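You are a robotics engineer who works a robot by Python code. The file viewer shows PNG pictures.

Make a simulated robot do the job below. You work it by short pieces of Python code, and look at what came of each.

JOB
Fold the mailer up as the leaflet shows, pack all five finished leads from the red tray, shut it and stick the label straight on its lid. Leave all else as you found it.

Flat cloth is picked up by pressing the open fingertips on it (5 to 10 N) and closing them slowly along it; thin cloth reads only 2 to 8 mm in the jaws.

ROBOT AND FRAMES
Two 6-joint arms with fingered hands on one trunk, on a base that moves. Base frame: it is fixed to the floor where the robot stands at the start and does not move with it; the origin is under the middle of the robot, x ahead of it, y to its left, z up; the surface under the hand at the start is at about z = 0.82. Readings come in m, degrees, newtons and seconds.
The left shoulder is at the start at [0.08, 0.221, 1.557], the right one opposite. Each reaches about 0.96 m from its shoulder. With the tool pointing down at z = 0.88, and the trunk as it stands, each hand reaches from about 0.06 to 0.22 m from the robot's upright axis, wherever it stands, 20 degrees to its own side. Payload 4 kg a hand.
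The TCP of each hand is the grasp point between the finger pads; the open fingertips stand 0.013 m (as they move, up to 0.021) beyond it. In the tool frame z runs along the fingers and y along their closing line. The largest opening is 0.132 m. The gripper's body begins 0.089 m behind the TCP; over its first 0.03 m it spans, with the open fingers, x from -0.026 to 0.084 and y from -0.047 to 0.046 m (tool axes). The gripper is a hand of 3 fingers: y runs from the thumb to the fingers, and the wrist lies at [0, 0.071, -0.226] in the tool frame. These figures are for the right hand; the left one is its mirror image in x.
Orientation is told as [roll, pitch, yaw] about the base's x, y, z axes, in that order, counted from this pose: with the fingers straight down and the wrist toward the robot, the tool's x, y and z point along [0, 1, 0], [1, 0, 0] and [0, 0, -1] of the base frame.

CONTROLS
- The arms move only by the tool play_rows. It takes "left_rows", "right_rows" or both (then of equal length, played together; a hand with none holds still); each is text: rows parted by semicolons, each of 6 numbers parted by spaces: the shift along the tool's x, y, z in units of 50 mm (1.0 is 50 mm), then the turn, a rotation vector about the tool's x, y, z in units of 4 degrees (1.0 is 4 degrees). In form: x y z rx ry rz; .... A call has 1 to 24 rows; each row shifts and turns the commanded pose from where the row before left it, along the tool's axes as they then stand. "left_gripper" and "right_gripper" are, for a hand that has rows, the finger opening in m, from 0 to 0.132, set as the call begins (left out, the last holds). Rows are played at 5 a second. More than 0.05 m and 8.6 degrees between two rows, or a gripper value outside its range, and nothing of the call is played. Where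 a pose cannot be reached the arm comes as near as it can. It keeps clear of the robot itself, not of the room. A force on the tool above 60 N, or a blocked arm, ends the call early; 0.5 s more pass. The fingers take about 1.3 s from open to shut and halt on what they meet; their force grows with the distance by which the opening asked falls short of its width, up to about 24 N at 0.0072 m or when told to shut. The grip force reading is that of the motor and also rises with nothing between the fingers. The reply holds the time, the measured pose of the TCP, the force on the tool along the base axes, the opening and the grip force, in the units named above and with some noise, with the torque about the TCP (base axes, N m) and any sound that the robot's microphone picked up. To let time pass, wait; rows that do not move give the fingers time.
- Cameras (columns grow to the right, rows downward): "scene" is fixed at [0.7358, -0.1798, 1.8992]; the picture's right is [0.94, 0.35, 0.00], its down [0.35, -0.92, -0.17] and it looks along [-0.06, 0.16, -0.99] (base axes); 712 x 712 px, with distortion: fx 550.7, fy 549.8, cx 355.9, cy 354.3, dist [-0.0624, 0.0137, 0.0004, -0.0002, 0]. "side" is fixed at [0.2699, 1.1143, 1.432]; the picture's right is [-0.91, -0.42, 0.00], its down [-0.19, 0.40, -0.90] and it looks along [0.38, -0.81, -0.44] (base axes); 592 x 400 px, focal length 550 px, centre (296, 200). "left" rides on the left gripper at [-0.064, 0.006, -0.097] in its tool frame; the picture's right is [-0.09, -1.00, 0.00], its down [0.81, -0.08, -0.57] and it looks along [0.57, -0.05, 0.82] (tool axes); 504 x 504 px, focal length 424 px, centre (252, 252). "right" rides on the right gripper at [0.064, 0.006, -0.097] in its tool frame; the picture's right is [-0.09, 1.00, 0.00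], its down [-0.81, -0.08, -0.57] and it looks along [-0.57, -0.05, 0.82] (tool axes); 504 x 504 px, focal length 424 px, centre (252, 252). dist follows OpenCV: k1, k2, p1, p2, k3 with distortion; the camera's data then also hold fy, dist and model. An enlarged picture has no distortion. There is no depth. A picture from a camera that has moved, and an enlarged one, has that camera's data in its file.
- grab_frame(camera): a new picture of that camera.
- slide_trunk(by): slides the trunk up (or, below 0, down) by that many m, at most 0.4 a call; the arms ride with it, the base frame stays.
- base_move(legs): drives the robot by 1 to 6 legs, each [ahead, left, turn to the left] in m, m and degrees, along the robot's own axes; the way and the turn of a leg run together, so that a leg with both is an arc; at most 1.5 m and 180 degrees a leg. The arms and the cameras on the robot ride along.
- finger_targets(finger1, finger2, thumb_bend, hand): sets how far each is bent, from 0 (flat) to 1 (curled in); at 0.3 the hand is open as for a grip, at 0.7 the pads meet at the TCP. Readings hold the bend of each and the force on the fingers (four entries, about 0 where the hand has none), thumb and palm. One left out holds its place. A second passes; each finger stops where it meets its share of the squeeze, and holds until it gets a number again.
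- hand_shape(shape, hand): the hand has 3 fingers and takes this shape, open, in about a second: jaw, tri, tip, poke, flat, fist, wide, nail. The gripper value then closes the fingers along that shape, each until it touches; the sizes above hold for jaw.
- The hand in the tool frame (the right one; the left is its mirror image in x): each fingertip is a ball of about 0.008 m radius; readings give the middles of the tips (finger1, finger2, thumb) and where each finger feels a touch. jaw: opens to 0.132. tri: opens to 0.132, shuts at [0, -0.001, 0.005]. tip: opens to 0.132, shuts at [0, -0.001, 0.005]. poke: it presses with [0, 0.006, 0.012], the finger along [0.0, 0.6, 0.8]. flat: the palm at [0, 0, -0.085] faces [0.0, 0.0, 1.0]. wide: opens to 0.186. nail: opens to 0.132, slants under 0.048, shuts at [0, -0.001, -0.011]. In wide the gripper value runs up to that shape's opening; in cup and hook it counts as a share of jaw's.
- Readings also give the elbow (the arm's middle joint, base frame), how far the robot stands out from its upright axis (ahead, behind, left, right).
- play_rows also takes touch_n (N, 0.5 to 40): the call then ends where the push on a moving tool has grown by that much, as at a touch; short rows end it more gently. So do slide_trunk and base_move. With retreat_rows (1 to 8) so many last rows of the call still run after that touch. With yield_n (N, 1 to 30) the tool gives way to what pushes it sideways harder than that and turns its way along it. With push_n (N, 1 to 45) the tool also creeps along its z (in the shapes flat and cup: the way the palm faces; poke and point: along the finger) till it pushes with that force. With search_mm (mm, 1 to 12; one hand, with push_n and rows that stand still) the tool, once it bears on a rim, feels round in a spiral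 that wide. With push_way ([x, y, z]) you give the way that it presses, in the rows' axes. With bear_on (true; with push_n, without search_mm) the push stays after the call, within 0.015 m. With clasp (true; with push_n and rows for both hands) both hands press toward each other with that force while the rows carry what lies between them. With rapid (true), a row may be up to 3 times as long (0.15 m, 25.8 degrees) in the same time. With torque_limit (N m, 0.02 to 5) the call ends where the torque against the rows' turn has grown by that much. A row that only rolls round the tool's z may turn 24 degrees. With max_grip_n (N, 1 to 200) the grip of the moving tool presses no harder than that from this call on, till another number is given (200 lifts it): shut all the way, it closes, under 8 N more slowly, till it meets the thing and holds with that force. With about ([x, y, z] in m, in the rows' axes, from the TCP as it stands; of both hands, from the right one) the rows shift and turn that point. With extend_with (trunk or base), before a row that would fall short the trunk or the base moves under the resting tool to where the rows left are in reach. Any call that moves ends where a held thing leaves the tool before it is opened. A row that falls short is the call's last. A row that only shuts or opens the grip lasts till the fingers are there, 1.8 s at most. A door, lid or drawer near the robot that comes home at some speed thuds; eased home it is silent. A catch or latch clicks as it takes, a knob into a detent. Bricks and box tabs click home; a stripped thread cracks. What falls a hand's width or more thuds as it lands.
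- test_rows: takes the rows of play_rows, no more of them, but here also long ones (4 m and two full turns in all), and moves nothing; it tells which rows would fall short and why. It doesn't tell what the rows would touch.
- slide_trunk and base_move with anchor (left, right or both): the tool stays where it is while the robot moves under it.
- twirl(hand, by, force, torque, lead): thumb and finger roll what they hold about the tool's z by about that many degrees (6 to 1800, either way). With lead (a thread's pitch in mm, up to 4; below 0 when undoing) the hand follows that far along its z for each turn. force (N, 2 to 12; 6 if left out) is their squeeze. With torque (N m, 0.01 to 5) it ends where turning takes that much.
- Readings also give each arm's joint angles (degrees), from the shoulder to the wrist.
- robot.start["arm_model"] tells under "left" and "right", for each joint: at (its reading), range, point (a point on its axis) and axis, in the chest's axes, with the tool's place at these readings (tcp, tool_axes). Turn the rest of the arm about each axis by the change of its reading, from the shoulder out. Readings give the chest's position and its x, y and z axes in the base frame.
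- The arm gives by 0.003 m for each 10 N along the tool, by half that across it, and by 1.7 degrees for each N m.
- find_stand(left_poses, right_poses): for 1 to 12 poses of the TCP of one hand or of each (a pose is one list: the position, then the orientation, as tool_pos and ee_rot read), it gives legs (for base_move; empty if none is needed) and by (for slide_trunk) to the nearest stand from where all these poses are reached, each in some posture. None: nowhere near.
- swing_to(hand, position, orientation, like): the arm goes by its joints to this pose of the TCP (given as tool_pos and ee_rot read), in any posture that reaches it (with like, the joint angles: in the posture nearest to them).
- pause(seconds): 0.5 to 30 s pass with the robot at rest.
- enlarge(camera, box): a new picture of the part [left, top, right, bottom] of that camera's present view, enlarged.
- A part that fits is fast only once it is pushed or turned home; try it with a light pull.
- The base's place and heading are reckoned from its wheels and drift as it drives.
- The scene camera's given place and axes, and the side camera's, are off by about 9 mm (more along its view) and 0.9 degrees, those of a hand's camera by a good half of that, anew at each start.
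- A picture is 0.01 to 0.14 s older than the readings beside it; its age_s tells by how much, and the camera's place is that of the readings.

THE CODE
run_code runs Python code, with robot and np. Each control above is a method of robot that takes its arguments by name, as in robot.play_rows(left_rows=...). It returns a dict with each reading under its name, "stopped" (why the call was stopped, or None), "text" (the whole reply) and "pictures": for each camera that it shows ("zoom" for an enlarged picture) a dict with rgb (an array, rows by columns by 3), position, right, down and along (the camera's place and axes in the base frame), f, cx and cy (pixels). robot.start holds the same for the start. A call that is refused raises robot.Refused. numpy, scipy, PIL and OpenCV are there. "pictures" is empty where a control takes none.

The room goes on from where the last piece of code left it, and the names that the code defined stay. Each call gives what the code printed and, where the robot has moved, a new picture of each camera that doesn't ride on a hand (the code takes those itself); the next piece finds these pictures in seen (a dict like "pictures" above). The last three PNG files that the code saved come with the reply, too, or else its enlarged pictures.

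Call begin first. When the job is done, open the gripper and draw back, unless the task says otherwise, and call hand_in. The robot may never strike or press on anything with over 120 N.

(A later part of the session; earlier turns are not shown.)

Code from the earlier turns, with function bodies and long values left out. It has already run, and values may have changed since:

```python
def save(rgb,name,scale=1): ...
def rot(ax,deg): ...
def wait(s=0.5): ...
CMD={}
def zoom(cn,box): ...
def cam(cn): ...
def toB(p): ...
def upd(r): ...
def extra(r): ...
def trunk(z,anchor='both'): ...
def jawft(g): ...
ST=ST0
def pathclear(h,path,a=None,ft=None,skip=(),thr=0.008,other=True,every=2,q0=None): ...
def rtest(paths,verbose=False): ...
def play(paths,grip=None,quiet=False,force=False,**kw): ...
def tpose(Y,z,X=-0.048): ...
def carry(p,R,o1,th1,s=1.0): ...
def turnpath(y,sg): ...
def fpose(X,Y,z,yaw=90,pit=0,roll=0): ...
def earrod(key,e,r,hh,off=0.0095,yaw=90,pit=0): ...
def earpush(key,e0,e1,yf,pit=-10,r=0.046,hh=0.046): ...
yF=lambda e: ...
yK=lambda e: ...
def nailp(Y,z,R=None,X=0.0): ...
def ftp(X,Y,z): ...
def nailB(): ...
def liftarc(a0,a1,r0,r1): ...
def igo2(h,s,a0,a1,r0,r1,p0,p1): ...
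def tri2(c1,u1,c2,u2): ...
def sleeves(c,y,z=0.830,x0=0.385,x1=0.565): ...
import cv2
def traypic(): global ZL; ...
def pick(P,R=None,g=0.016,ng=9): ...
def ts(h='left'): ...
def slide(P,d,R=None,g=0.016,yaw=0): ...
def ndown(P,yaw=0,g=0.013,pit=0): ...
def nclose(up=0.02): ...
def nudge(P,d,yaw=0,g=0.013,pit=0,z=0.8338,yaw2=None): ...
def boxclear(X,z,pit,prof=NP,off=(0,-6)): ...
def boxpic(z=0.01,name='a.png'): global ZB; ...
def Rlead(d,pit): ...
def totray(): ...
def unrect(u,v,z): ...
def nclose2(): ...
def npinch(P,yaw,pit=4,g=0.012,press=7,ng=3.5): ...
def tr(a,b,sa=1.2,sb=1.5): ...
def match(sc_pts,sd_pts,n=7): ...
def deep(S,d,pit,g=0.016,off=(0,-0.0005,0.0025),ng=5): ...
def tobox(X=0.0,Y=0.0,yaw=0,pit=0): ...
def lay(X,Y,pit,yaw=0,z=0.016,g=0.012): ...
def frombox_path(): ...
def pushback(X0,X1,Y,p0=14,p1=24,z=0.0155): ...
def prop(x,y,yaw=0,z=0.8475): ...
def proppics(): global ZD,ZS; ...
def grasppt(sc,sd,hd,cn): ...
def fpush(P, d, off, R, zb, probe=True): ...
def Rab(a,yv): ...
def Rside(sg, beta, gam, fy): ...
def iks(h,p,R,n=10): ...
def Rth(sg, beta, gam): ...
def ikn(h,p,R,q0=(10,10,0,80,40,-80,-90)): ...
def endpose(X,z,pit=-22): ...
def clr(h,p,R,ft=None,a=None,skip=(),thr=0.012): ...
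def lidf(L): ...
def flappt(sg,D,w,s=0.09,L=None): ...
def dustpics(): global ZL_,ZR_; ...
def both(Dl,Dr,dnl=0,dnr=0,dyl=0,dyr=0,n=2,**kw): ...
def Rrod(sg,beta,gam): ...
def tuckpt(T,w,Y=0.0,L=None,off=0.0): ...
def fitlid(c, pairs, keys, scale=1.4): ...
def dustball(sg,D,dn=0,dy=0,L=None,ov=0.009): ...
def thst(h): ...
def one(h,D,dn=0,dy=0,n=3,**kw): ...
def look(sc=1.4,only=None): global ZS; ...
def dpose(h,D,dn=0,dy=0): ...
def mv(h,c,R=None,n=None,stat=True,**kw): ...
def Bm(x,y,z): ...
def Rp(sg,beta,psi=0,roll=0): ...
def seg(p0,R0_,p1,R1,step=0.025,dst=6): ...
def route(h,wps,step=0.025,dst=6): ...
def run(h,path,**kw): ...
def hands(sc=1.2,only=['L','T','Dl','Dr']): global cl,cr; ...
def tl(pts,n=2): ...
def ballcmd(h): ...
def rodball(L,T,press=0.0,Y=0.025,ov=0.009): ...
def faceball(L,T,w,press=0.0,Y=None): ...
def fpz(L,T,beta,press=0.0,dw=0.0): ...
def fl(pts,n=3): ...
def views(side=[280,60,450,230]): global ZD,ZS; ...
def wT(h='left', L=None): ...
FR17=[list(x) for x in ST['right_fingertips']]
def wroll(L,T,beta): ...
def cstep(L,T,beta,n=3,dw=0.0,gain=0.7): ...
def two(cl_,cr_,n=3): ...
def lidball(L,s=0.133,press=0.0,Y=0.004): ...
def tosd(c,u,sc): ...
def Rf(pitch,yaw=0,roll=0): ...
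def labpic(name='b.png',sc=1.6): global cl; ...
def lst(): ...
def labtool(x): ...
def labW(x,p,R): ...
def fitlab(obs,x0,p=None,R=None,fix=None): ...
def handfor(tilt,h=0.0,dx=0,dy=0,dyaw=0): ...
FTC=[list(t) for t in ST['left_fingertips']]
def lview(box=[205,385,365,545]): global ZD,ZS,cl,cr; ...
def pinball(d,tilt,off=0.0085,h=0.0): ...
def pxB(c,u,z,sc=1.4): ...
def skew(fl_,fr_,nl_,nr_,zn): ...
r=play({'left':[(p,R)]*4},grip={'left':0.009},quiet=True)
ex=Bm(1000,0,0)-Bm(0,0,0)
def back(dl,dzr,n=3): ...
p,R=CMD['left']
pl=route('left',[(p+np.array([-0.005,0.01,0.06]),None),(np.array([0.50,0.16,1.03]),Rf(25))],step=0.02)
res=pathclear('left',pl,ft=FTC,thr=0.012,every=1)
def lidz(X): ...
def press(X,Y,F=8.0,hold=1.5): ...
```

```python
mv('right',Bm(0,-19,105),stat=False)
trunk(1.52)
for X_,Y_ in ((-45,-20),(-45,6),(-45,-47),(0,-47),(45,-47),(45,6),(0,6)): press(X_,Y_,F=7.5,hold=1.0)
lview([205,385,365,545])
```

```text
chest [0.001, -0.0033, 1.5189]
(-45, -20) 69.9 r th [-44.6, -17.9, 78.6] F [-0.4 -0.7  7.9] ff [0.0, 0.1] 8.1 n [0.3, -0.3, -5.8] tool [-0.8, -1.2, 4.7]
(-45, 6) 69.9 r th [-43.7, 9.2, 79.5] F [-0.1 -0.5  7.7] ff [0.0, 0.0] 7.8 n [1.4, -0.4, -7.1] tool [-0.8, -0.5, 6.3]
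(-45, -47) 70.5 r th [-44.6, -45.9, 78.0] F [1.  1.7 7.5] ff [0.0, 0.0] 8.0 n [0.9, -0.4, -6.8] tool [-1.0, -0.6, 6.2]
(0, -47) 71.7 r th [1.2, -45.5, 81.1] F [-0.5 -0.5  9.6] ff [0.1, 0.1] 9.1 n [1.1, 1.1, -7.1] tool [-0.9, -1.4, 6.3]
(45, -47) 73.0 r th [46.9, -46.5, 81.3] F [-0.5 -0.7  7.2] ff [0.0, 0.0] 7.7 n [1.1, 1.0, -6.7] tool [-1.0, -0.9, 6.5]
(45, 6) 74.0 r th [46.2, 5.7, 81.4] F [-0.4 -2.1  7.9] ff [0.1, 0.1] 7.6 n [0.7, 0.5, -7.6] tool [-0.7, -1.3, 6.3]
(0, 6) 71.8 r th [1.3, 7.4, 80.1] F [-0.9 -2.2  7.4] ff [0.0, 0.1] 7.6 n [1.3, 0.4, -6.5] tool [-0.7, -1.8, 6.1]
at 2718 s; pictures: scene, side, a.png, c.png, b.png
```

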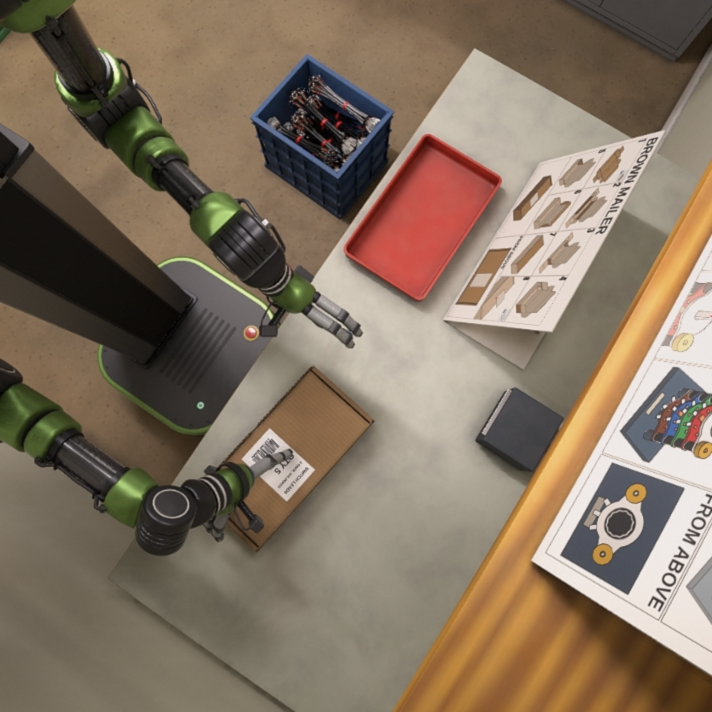

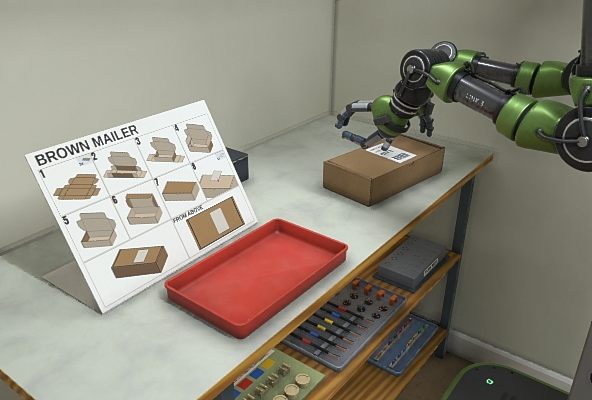

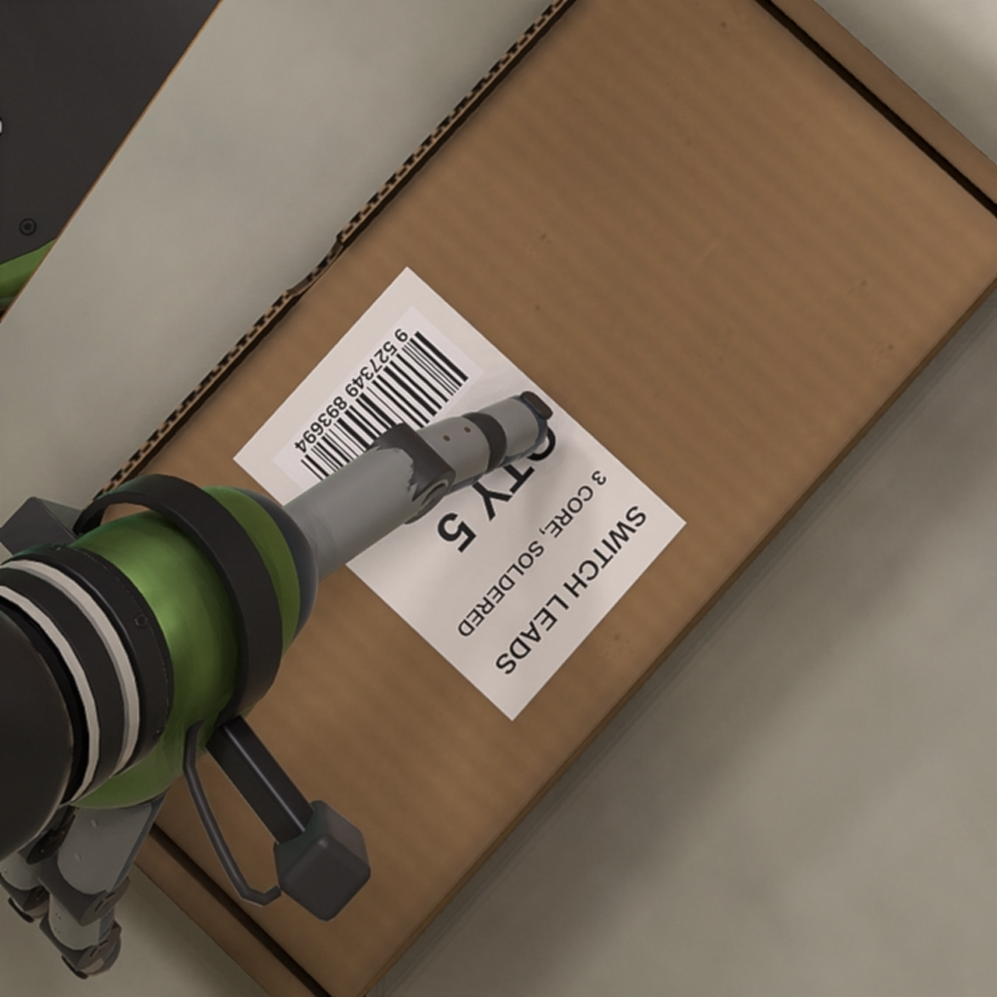

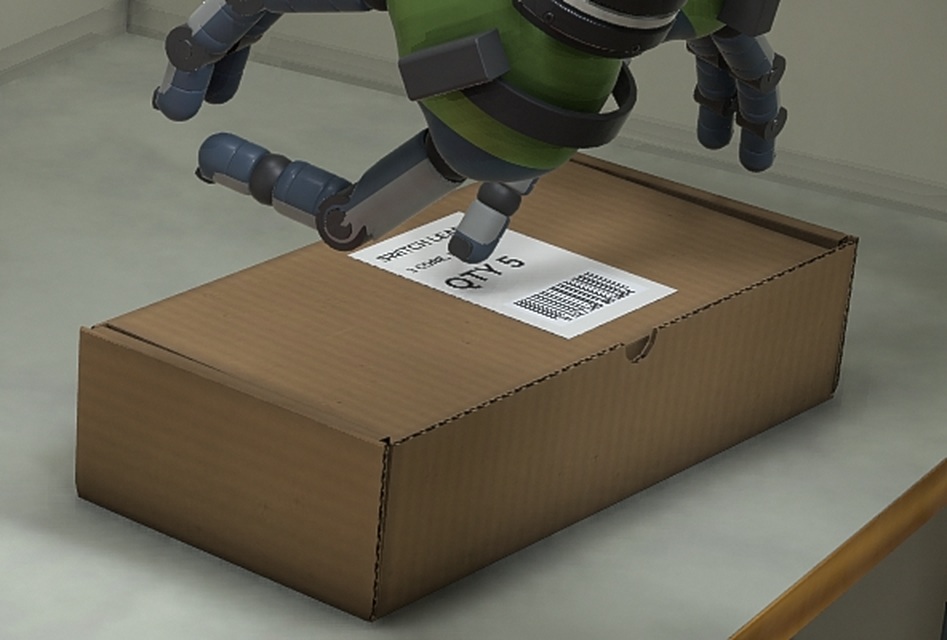

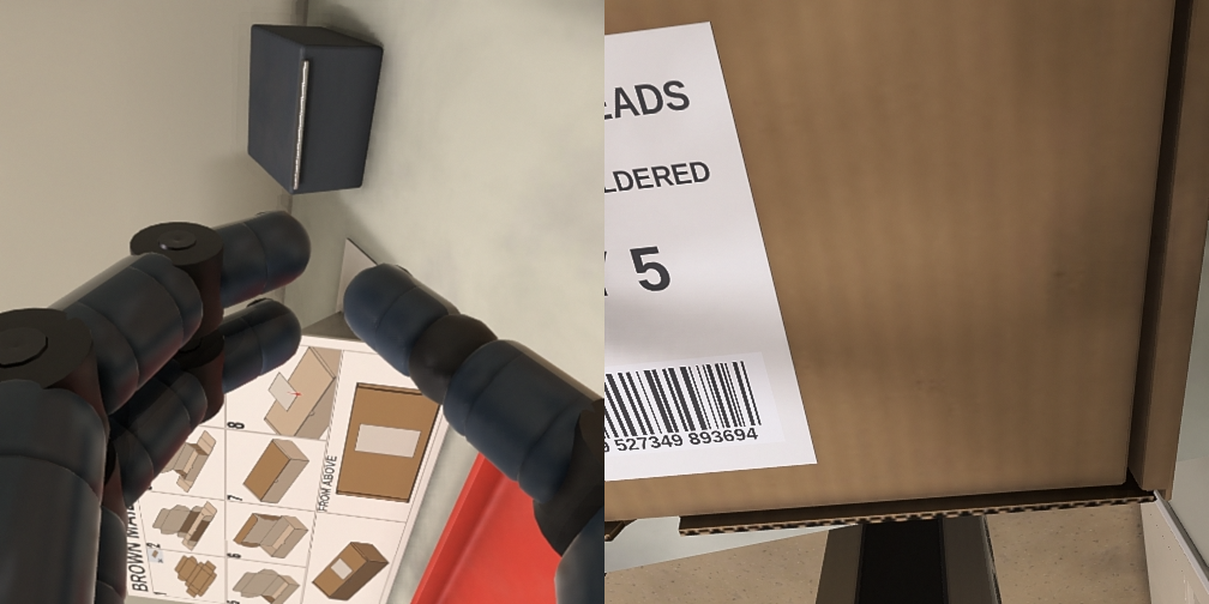

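```python
Za=zoom('scene',[205,385,365,545])
z0=lidz(0)+8.3
mv('right',Bm(0,-19,z0+8),stat=False)
for z in np.arange(z0+1,z0-6,-1.2):
    mv('right',Bm(0,-19,z),n=1,stat=False)
    if ST['right_finger forces'][4]>1.5: break
thst('right')
mv('right',Bm(0,-24,z),n=3,stat=False); thst('right')
mv('right',Bm(0,-24,z0+12),n=2,stat=False)
mv('right',Bm(0,6,z0+9),stat=False)
Zb=zoom('scene',[205,385,365,545])
def shift(r):
    a=cv2.cvtColor(Za['rgb'],cv2.COLOR_RGB2GRAY).astype(np.float32)[r[1]:r[3],r[0]:r[2]]; b=cv2.cvtColor(Zb['rgb'],cv2.COLOR_RGB2GRAY).astype(np.float32)[r[1]:r[3],r[0]:r[2]]
    return np.round(cv2.phaseCorrelate(a,b,cv2.createHanningWindow(a.shape[::-1],cv2.CV_32F))[0],2)
print('label',shift([400,340,500,440]),shift([260,180,340,260]),'box notch',shift([190,150,270,225]))
save(np.hstack([Za['rgb'],Zb['rgb']]),'a.png',0.95)
```

```text
r th [2.5, -19.9, 81.7] F [-0.1 -1.7  2.8] ff [0.0, 0.0] 2.5 n [0.6, 0.6, -7.8] tool [-0.7, -0.9, 6.6]
r th [0.6, -21.5, 81.5] F [0.3 1.7 2.1] ff [0.0, 0.1] 2.4 n [1.4, -0.6, -7.7] tool [-1.1, -0.2, 7.0]
label [0.03 0.  ] [-0.   -0.03] box notch [-0.03  0.41]
at 2730 s; pictures: scene, side, a.png
```

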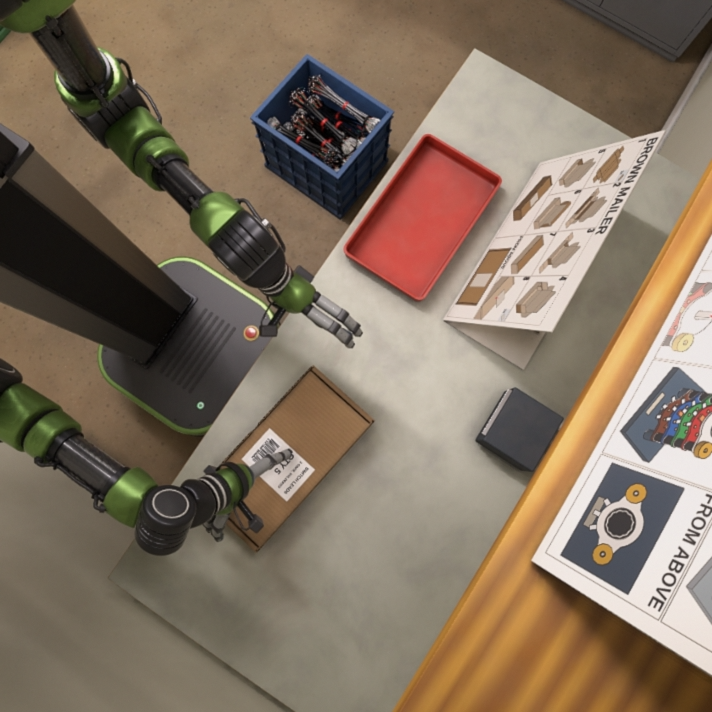

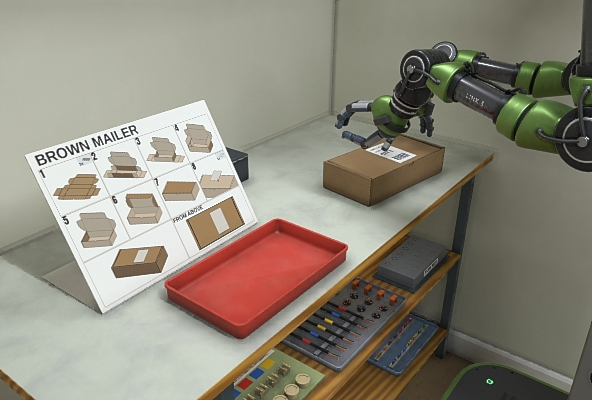

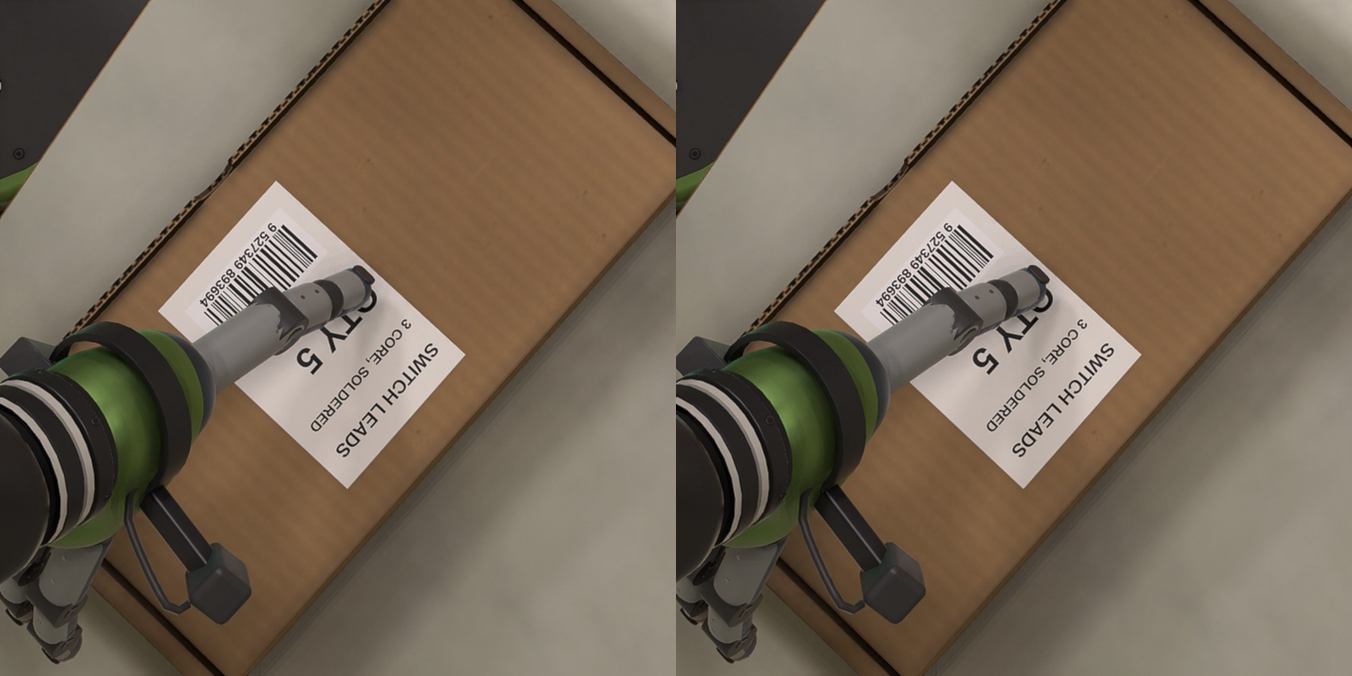

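```python
p,R=CMD['right']
pr=route('right',[(p+np.array([0,0,0.05]),Rp(-1,70)),(np.array([0.50,-0.235,1.06]),Rp(-1,45)),(np.array([0.48,-0.25,1.14]),Rp(-1,25))],step=0.02)
res=pathclear('right',pr,ft=FR17,thr=0.008,every=1); print(rtest({'right':pr[:24]})[:60])
pl=route('left',[(np.array([0.48,0.24,1.13]),Rf(12))],step=0.02)
res2=pathclear('left',pl,ft=jawft(0.13),thr=0.012,every=1); print(rtest({'left':pl})[:60])
if not res and not res2:
    run('right',pr); run('left',pl)
    for h in ('left','right'): print(extra(upd(robot.hand_shape(shape='jaw',hand=h))))
    r=wait(12); print(ST['left_finger_gap'],ST['right_finger_gap'],ST['left_mean force'],ST['right_mean force'])
    ZS=zoom('scene',[185,355,385,555]); save(ZS['rgb'],'a.png',1.4)
    ZD=zoom('side',[315,120,455,215]); save(ZD['rgb'],'c.png',1.6)
    save(np.hstack([robot.start['pictures']['scene']['rgb'],cam('scene')['rgb']]),'b.png',1)
```

```text
path right err 0 qmin [ -1. -27.   0. 100.  37. -77.  49.] qmax [ 19.  -4.   0. 135.  57. -63.  92.] {}
right hand would fall short: row 14, 15 (row 14: the arm wou
path left err 0 qmin [-11. -27.   0. 124.  -5. -77.  -6.] qmax [  6. -20.   0. 136.   4. -72.  11.] {}
every row is in reach
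left fingertips at the last pose, as n
Traceback (most recent call last):
  File "code312", line 7, in <module>
    run('right',pr); run('left',pl)
    ~~~^^^^^^^^^^^^
  File "code255", line 14, in run
    r=play({h:path[i:i+22]},quiet=True,**kw); e=extra(r)
  File "code57", line 17, in play
    if 'short by' in t: raise Exception('test_rows: '+t[:500])
                        ^^^^^^^^^^^^^^^^^^^^^^^^^^^^^^^^^^^^^^
Exception: test_rows: right hand would fall short: row 14, 15 (row 14: the arm would meet the robot's body; short by 0.012 m and 3.0 degrees; the last pose is in reach with the trunk moved by 0.05 m; with extend_with the robot looks for a place from which the rows are in reach)
right fingertips at the last pose, as now bent (base frame): [[0.527, -0.485, 1.156], [0.517, -0.482, 1.135], [0.59, -0.31, 1.146]]
at 2730 s; pictures: scene, side
```

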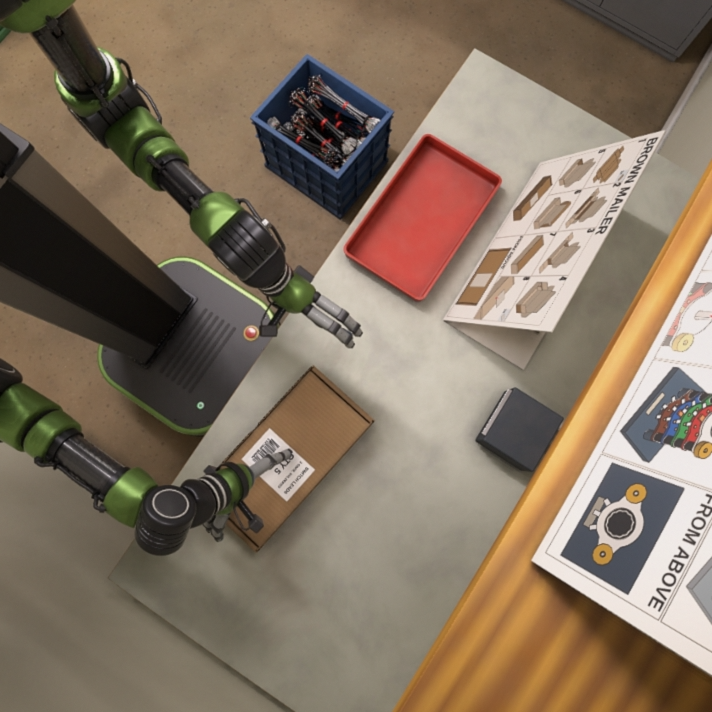

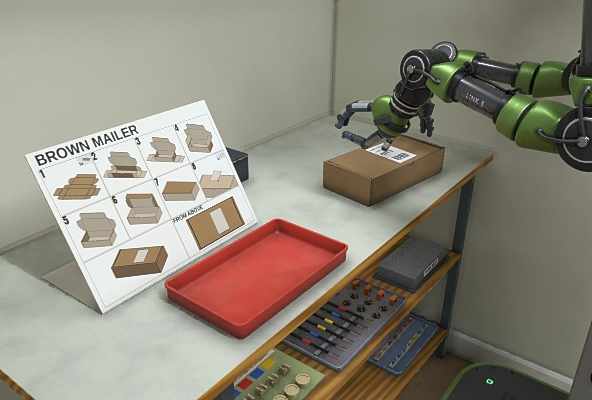

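```python
pr=route('right',[(p+np.array([0,0,0.05]),Rp(-1,70)),(np.array([0.52,-0.22,1.07]),Rp(-1,45)),(np.array([0.53,-0.23,1.16]),Rp(-1,22))],step=0.02)
res=pathclear('right',pr,ft=FR17,thr=0.008,every=1); t=rtest({'right':pr[:24]}); print(t[:60])
if not res and 'short' not in t:
    run('right',pr); run('left',pl)
    for h in ('left','right'): print(extra(upd(robot.hand_shape(shape='jaw',hand=h))))
    r=wait(12); print(ST['left_finger_gap'],ST['right_finger_gap'],ST['left_mean force'],ST['right_mean force'])
    ZS=zoom('scene',[185,355,385,555]); save(ZS['rgb'],'a.png',1.4)
    ZD=zoom('side',[315,120,455,215]); save(ZD['rgb'],'c.png',1.6)
    save(np.hstack([robot.start['pictures']['scene']['rgb'],cam('scene')['rgb']]),'b.png',1)
```

```text
path right err 0 qmin [ -1. -20.   0. 100.  37. -77.  55.] qmax [ 10.  -4.   0. 131.  52. -57.  92.] {}
every row is in reach
right fingertips at the last pose, as 


0.1318 0.1321 [-0.02, -0.03, -0.08] [0.0, 0.07, -0.02]
at 2751 s; pictures: scene, side, a.png, c.png, b.png
```

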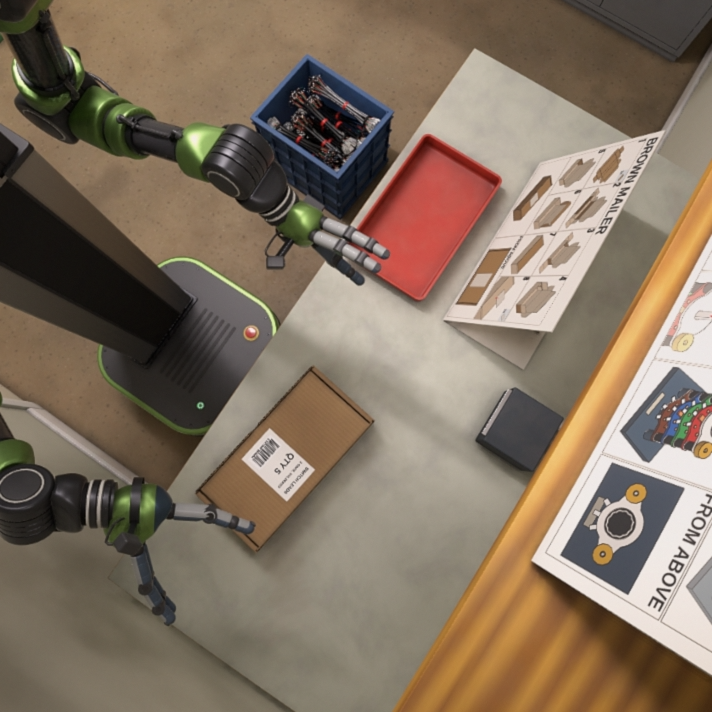

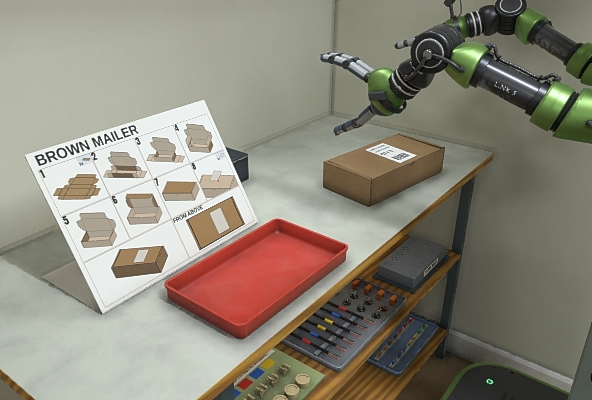

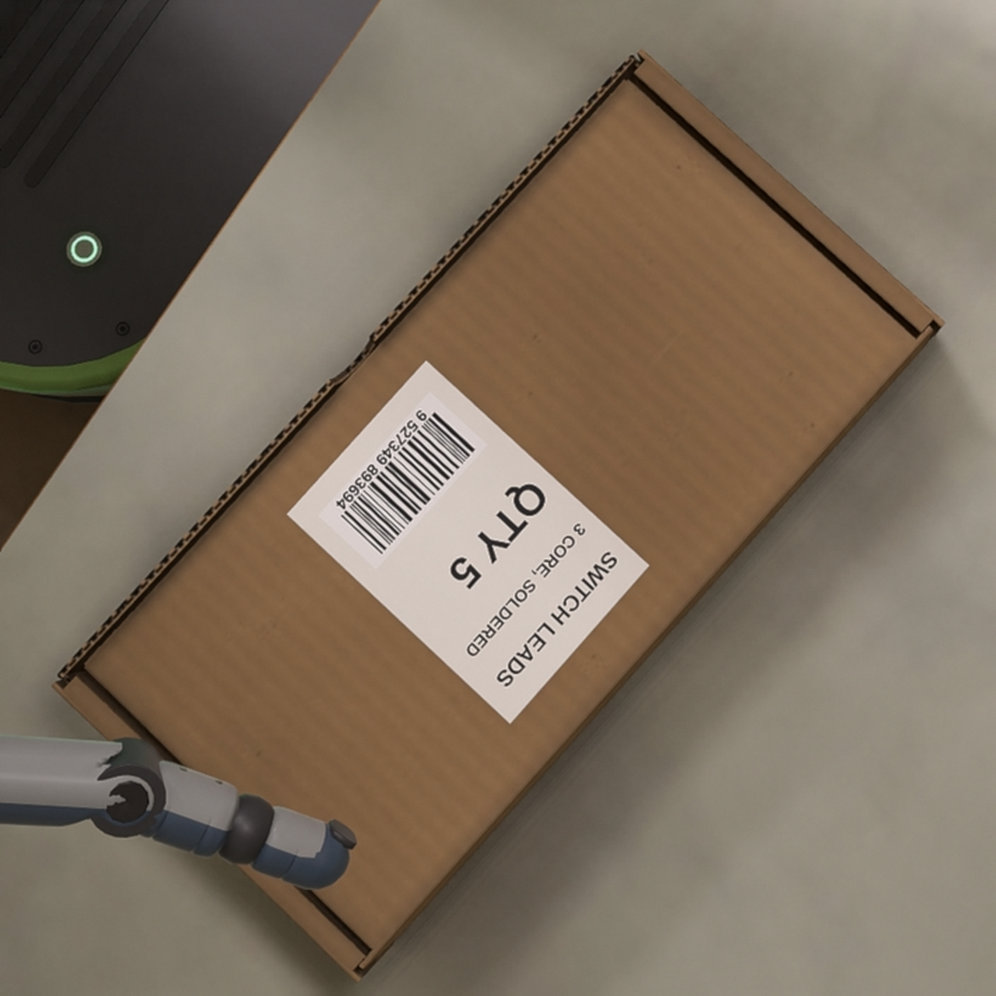

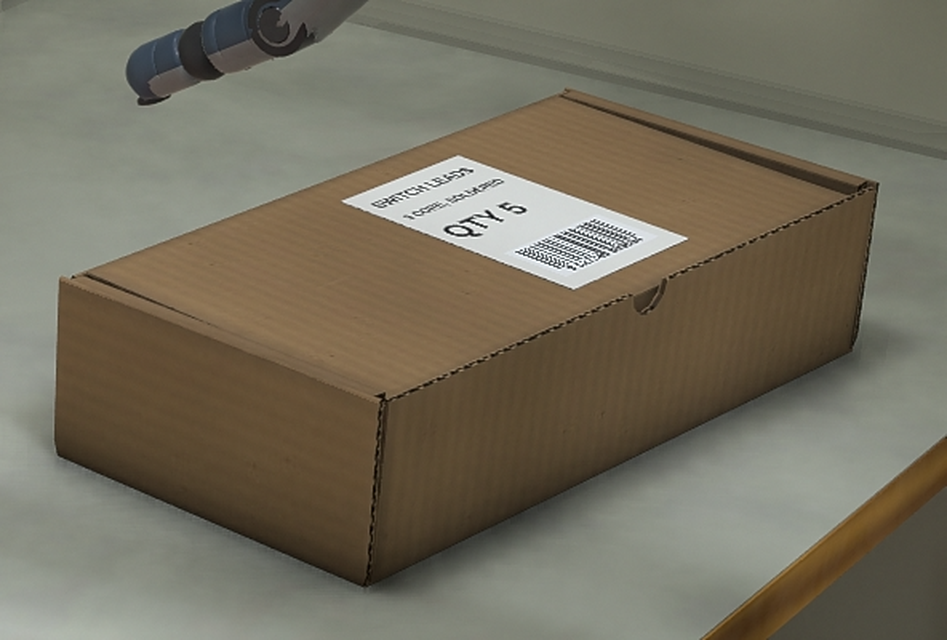

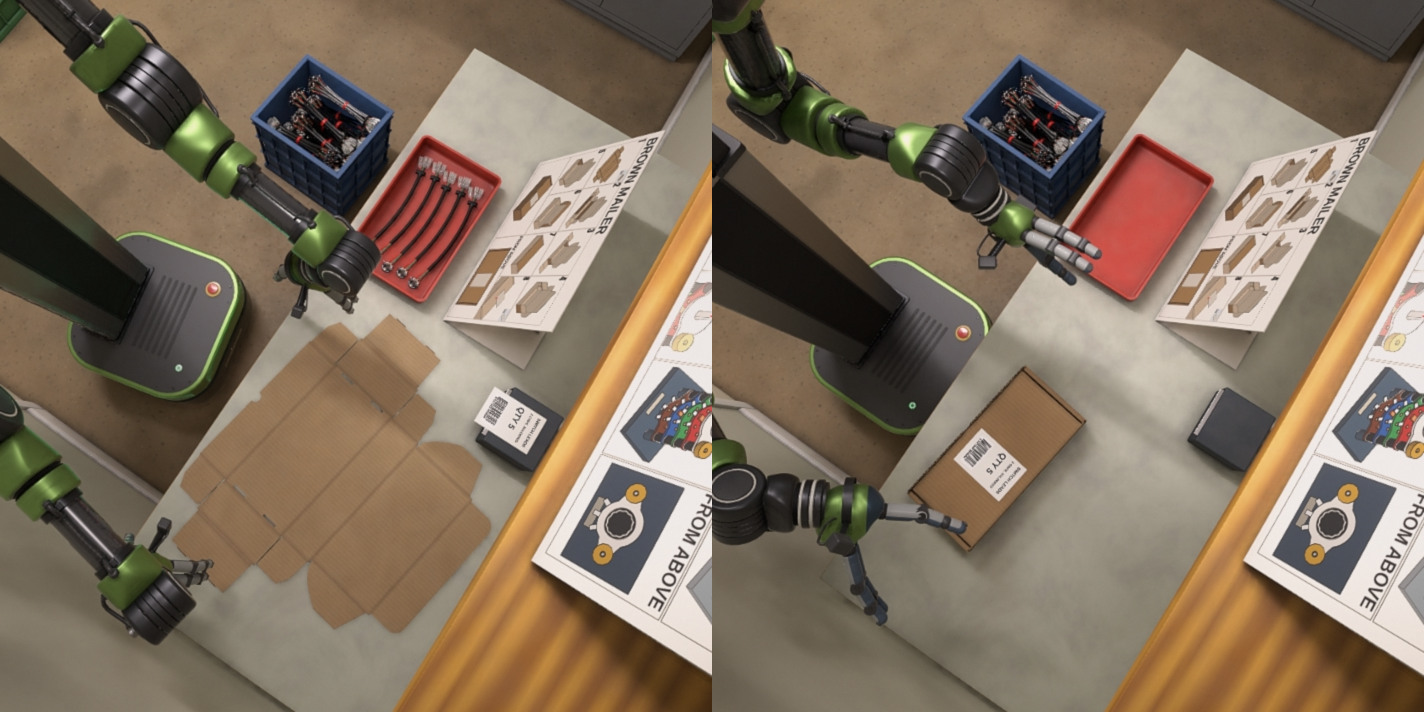

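Request:
hand_in()

```text
Handed in.
```

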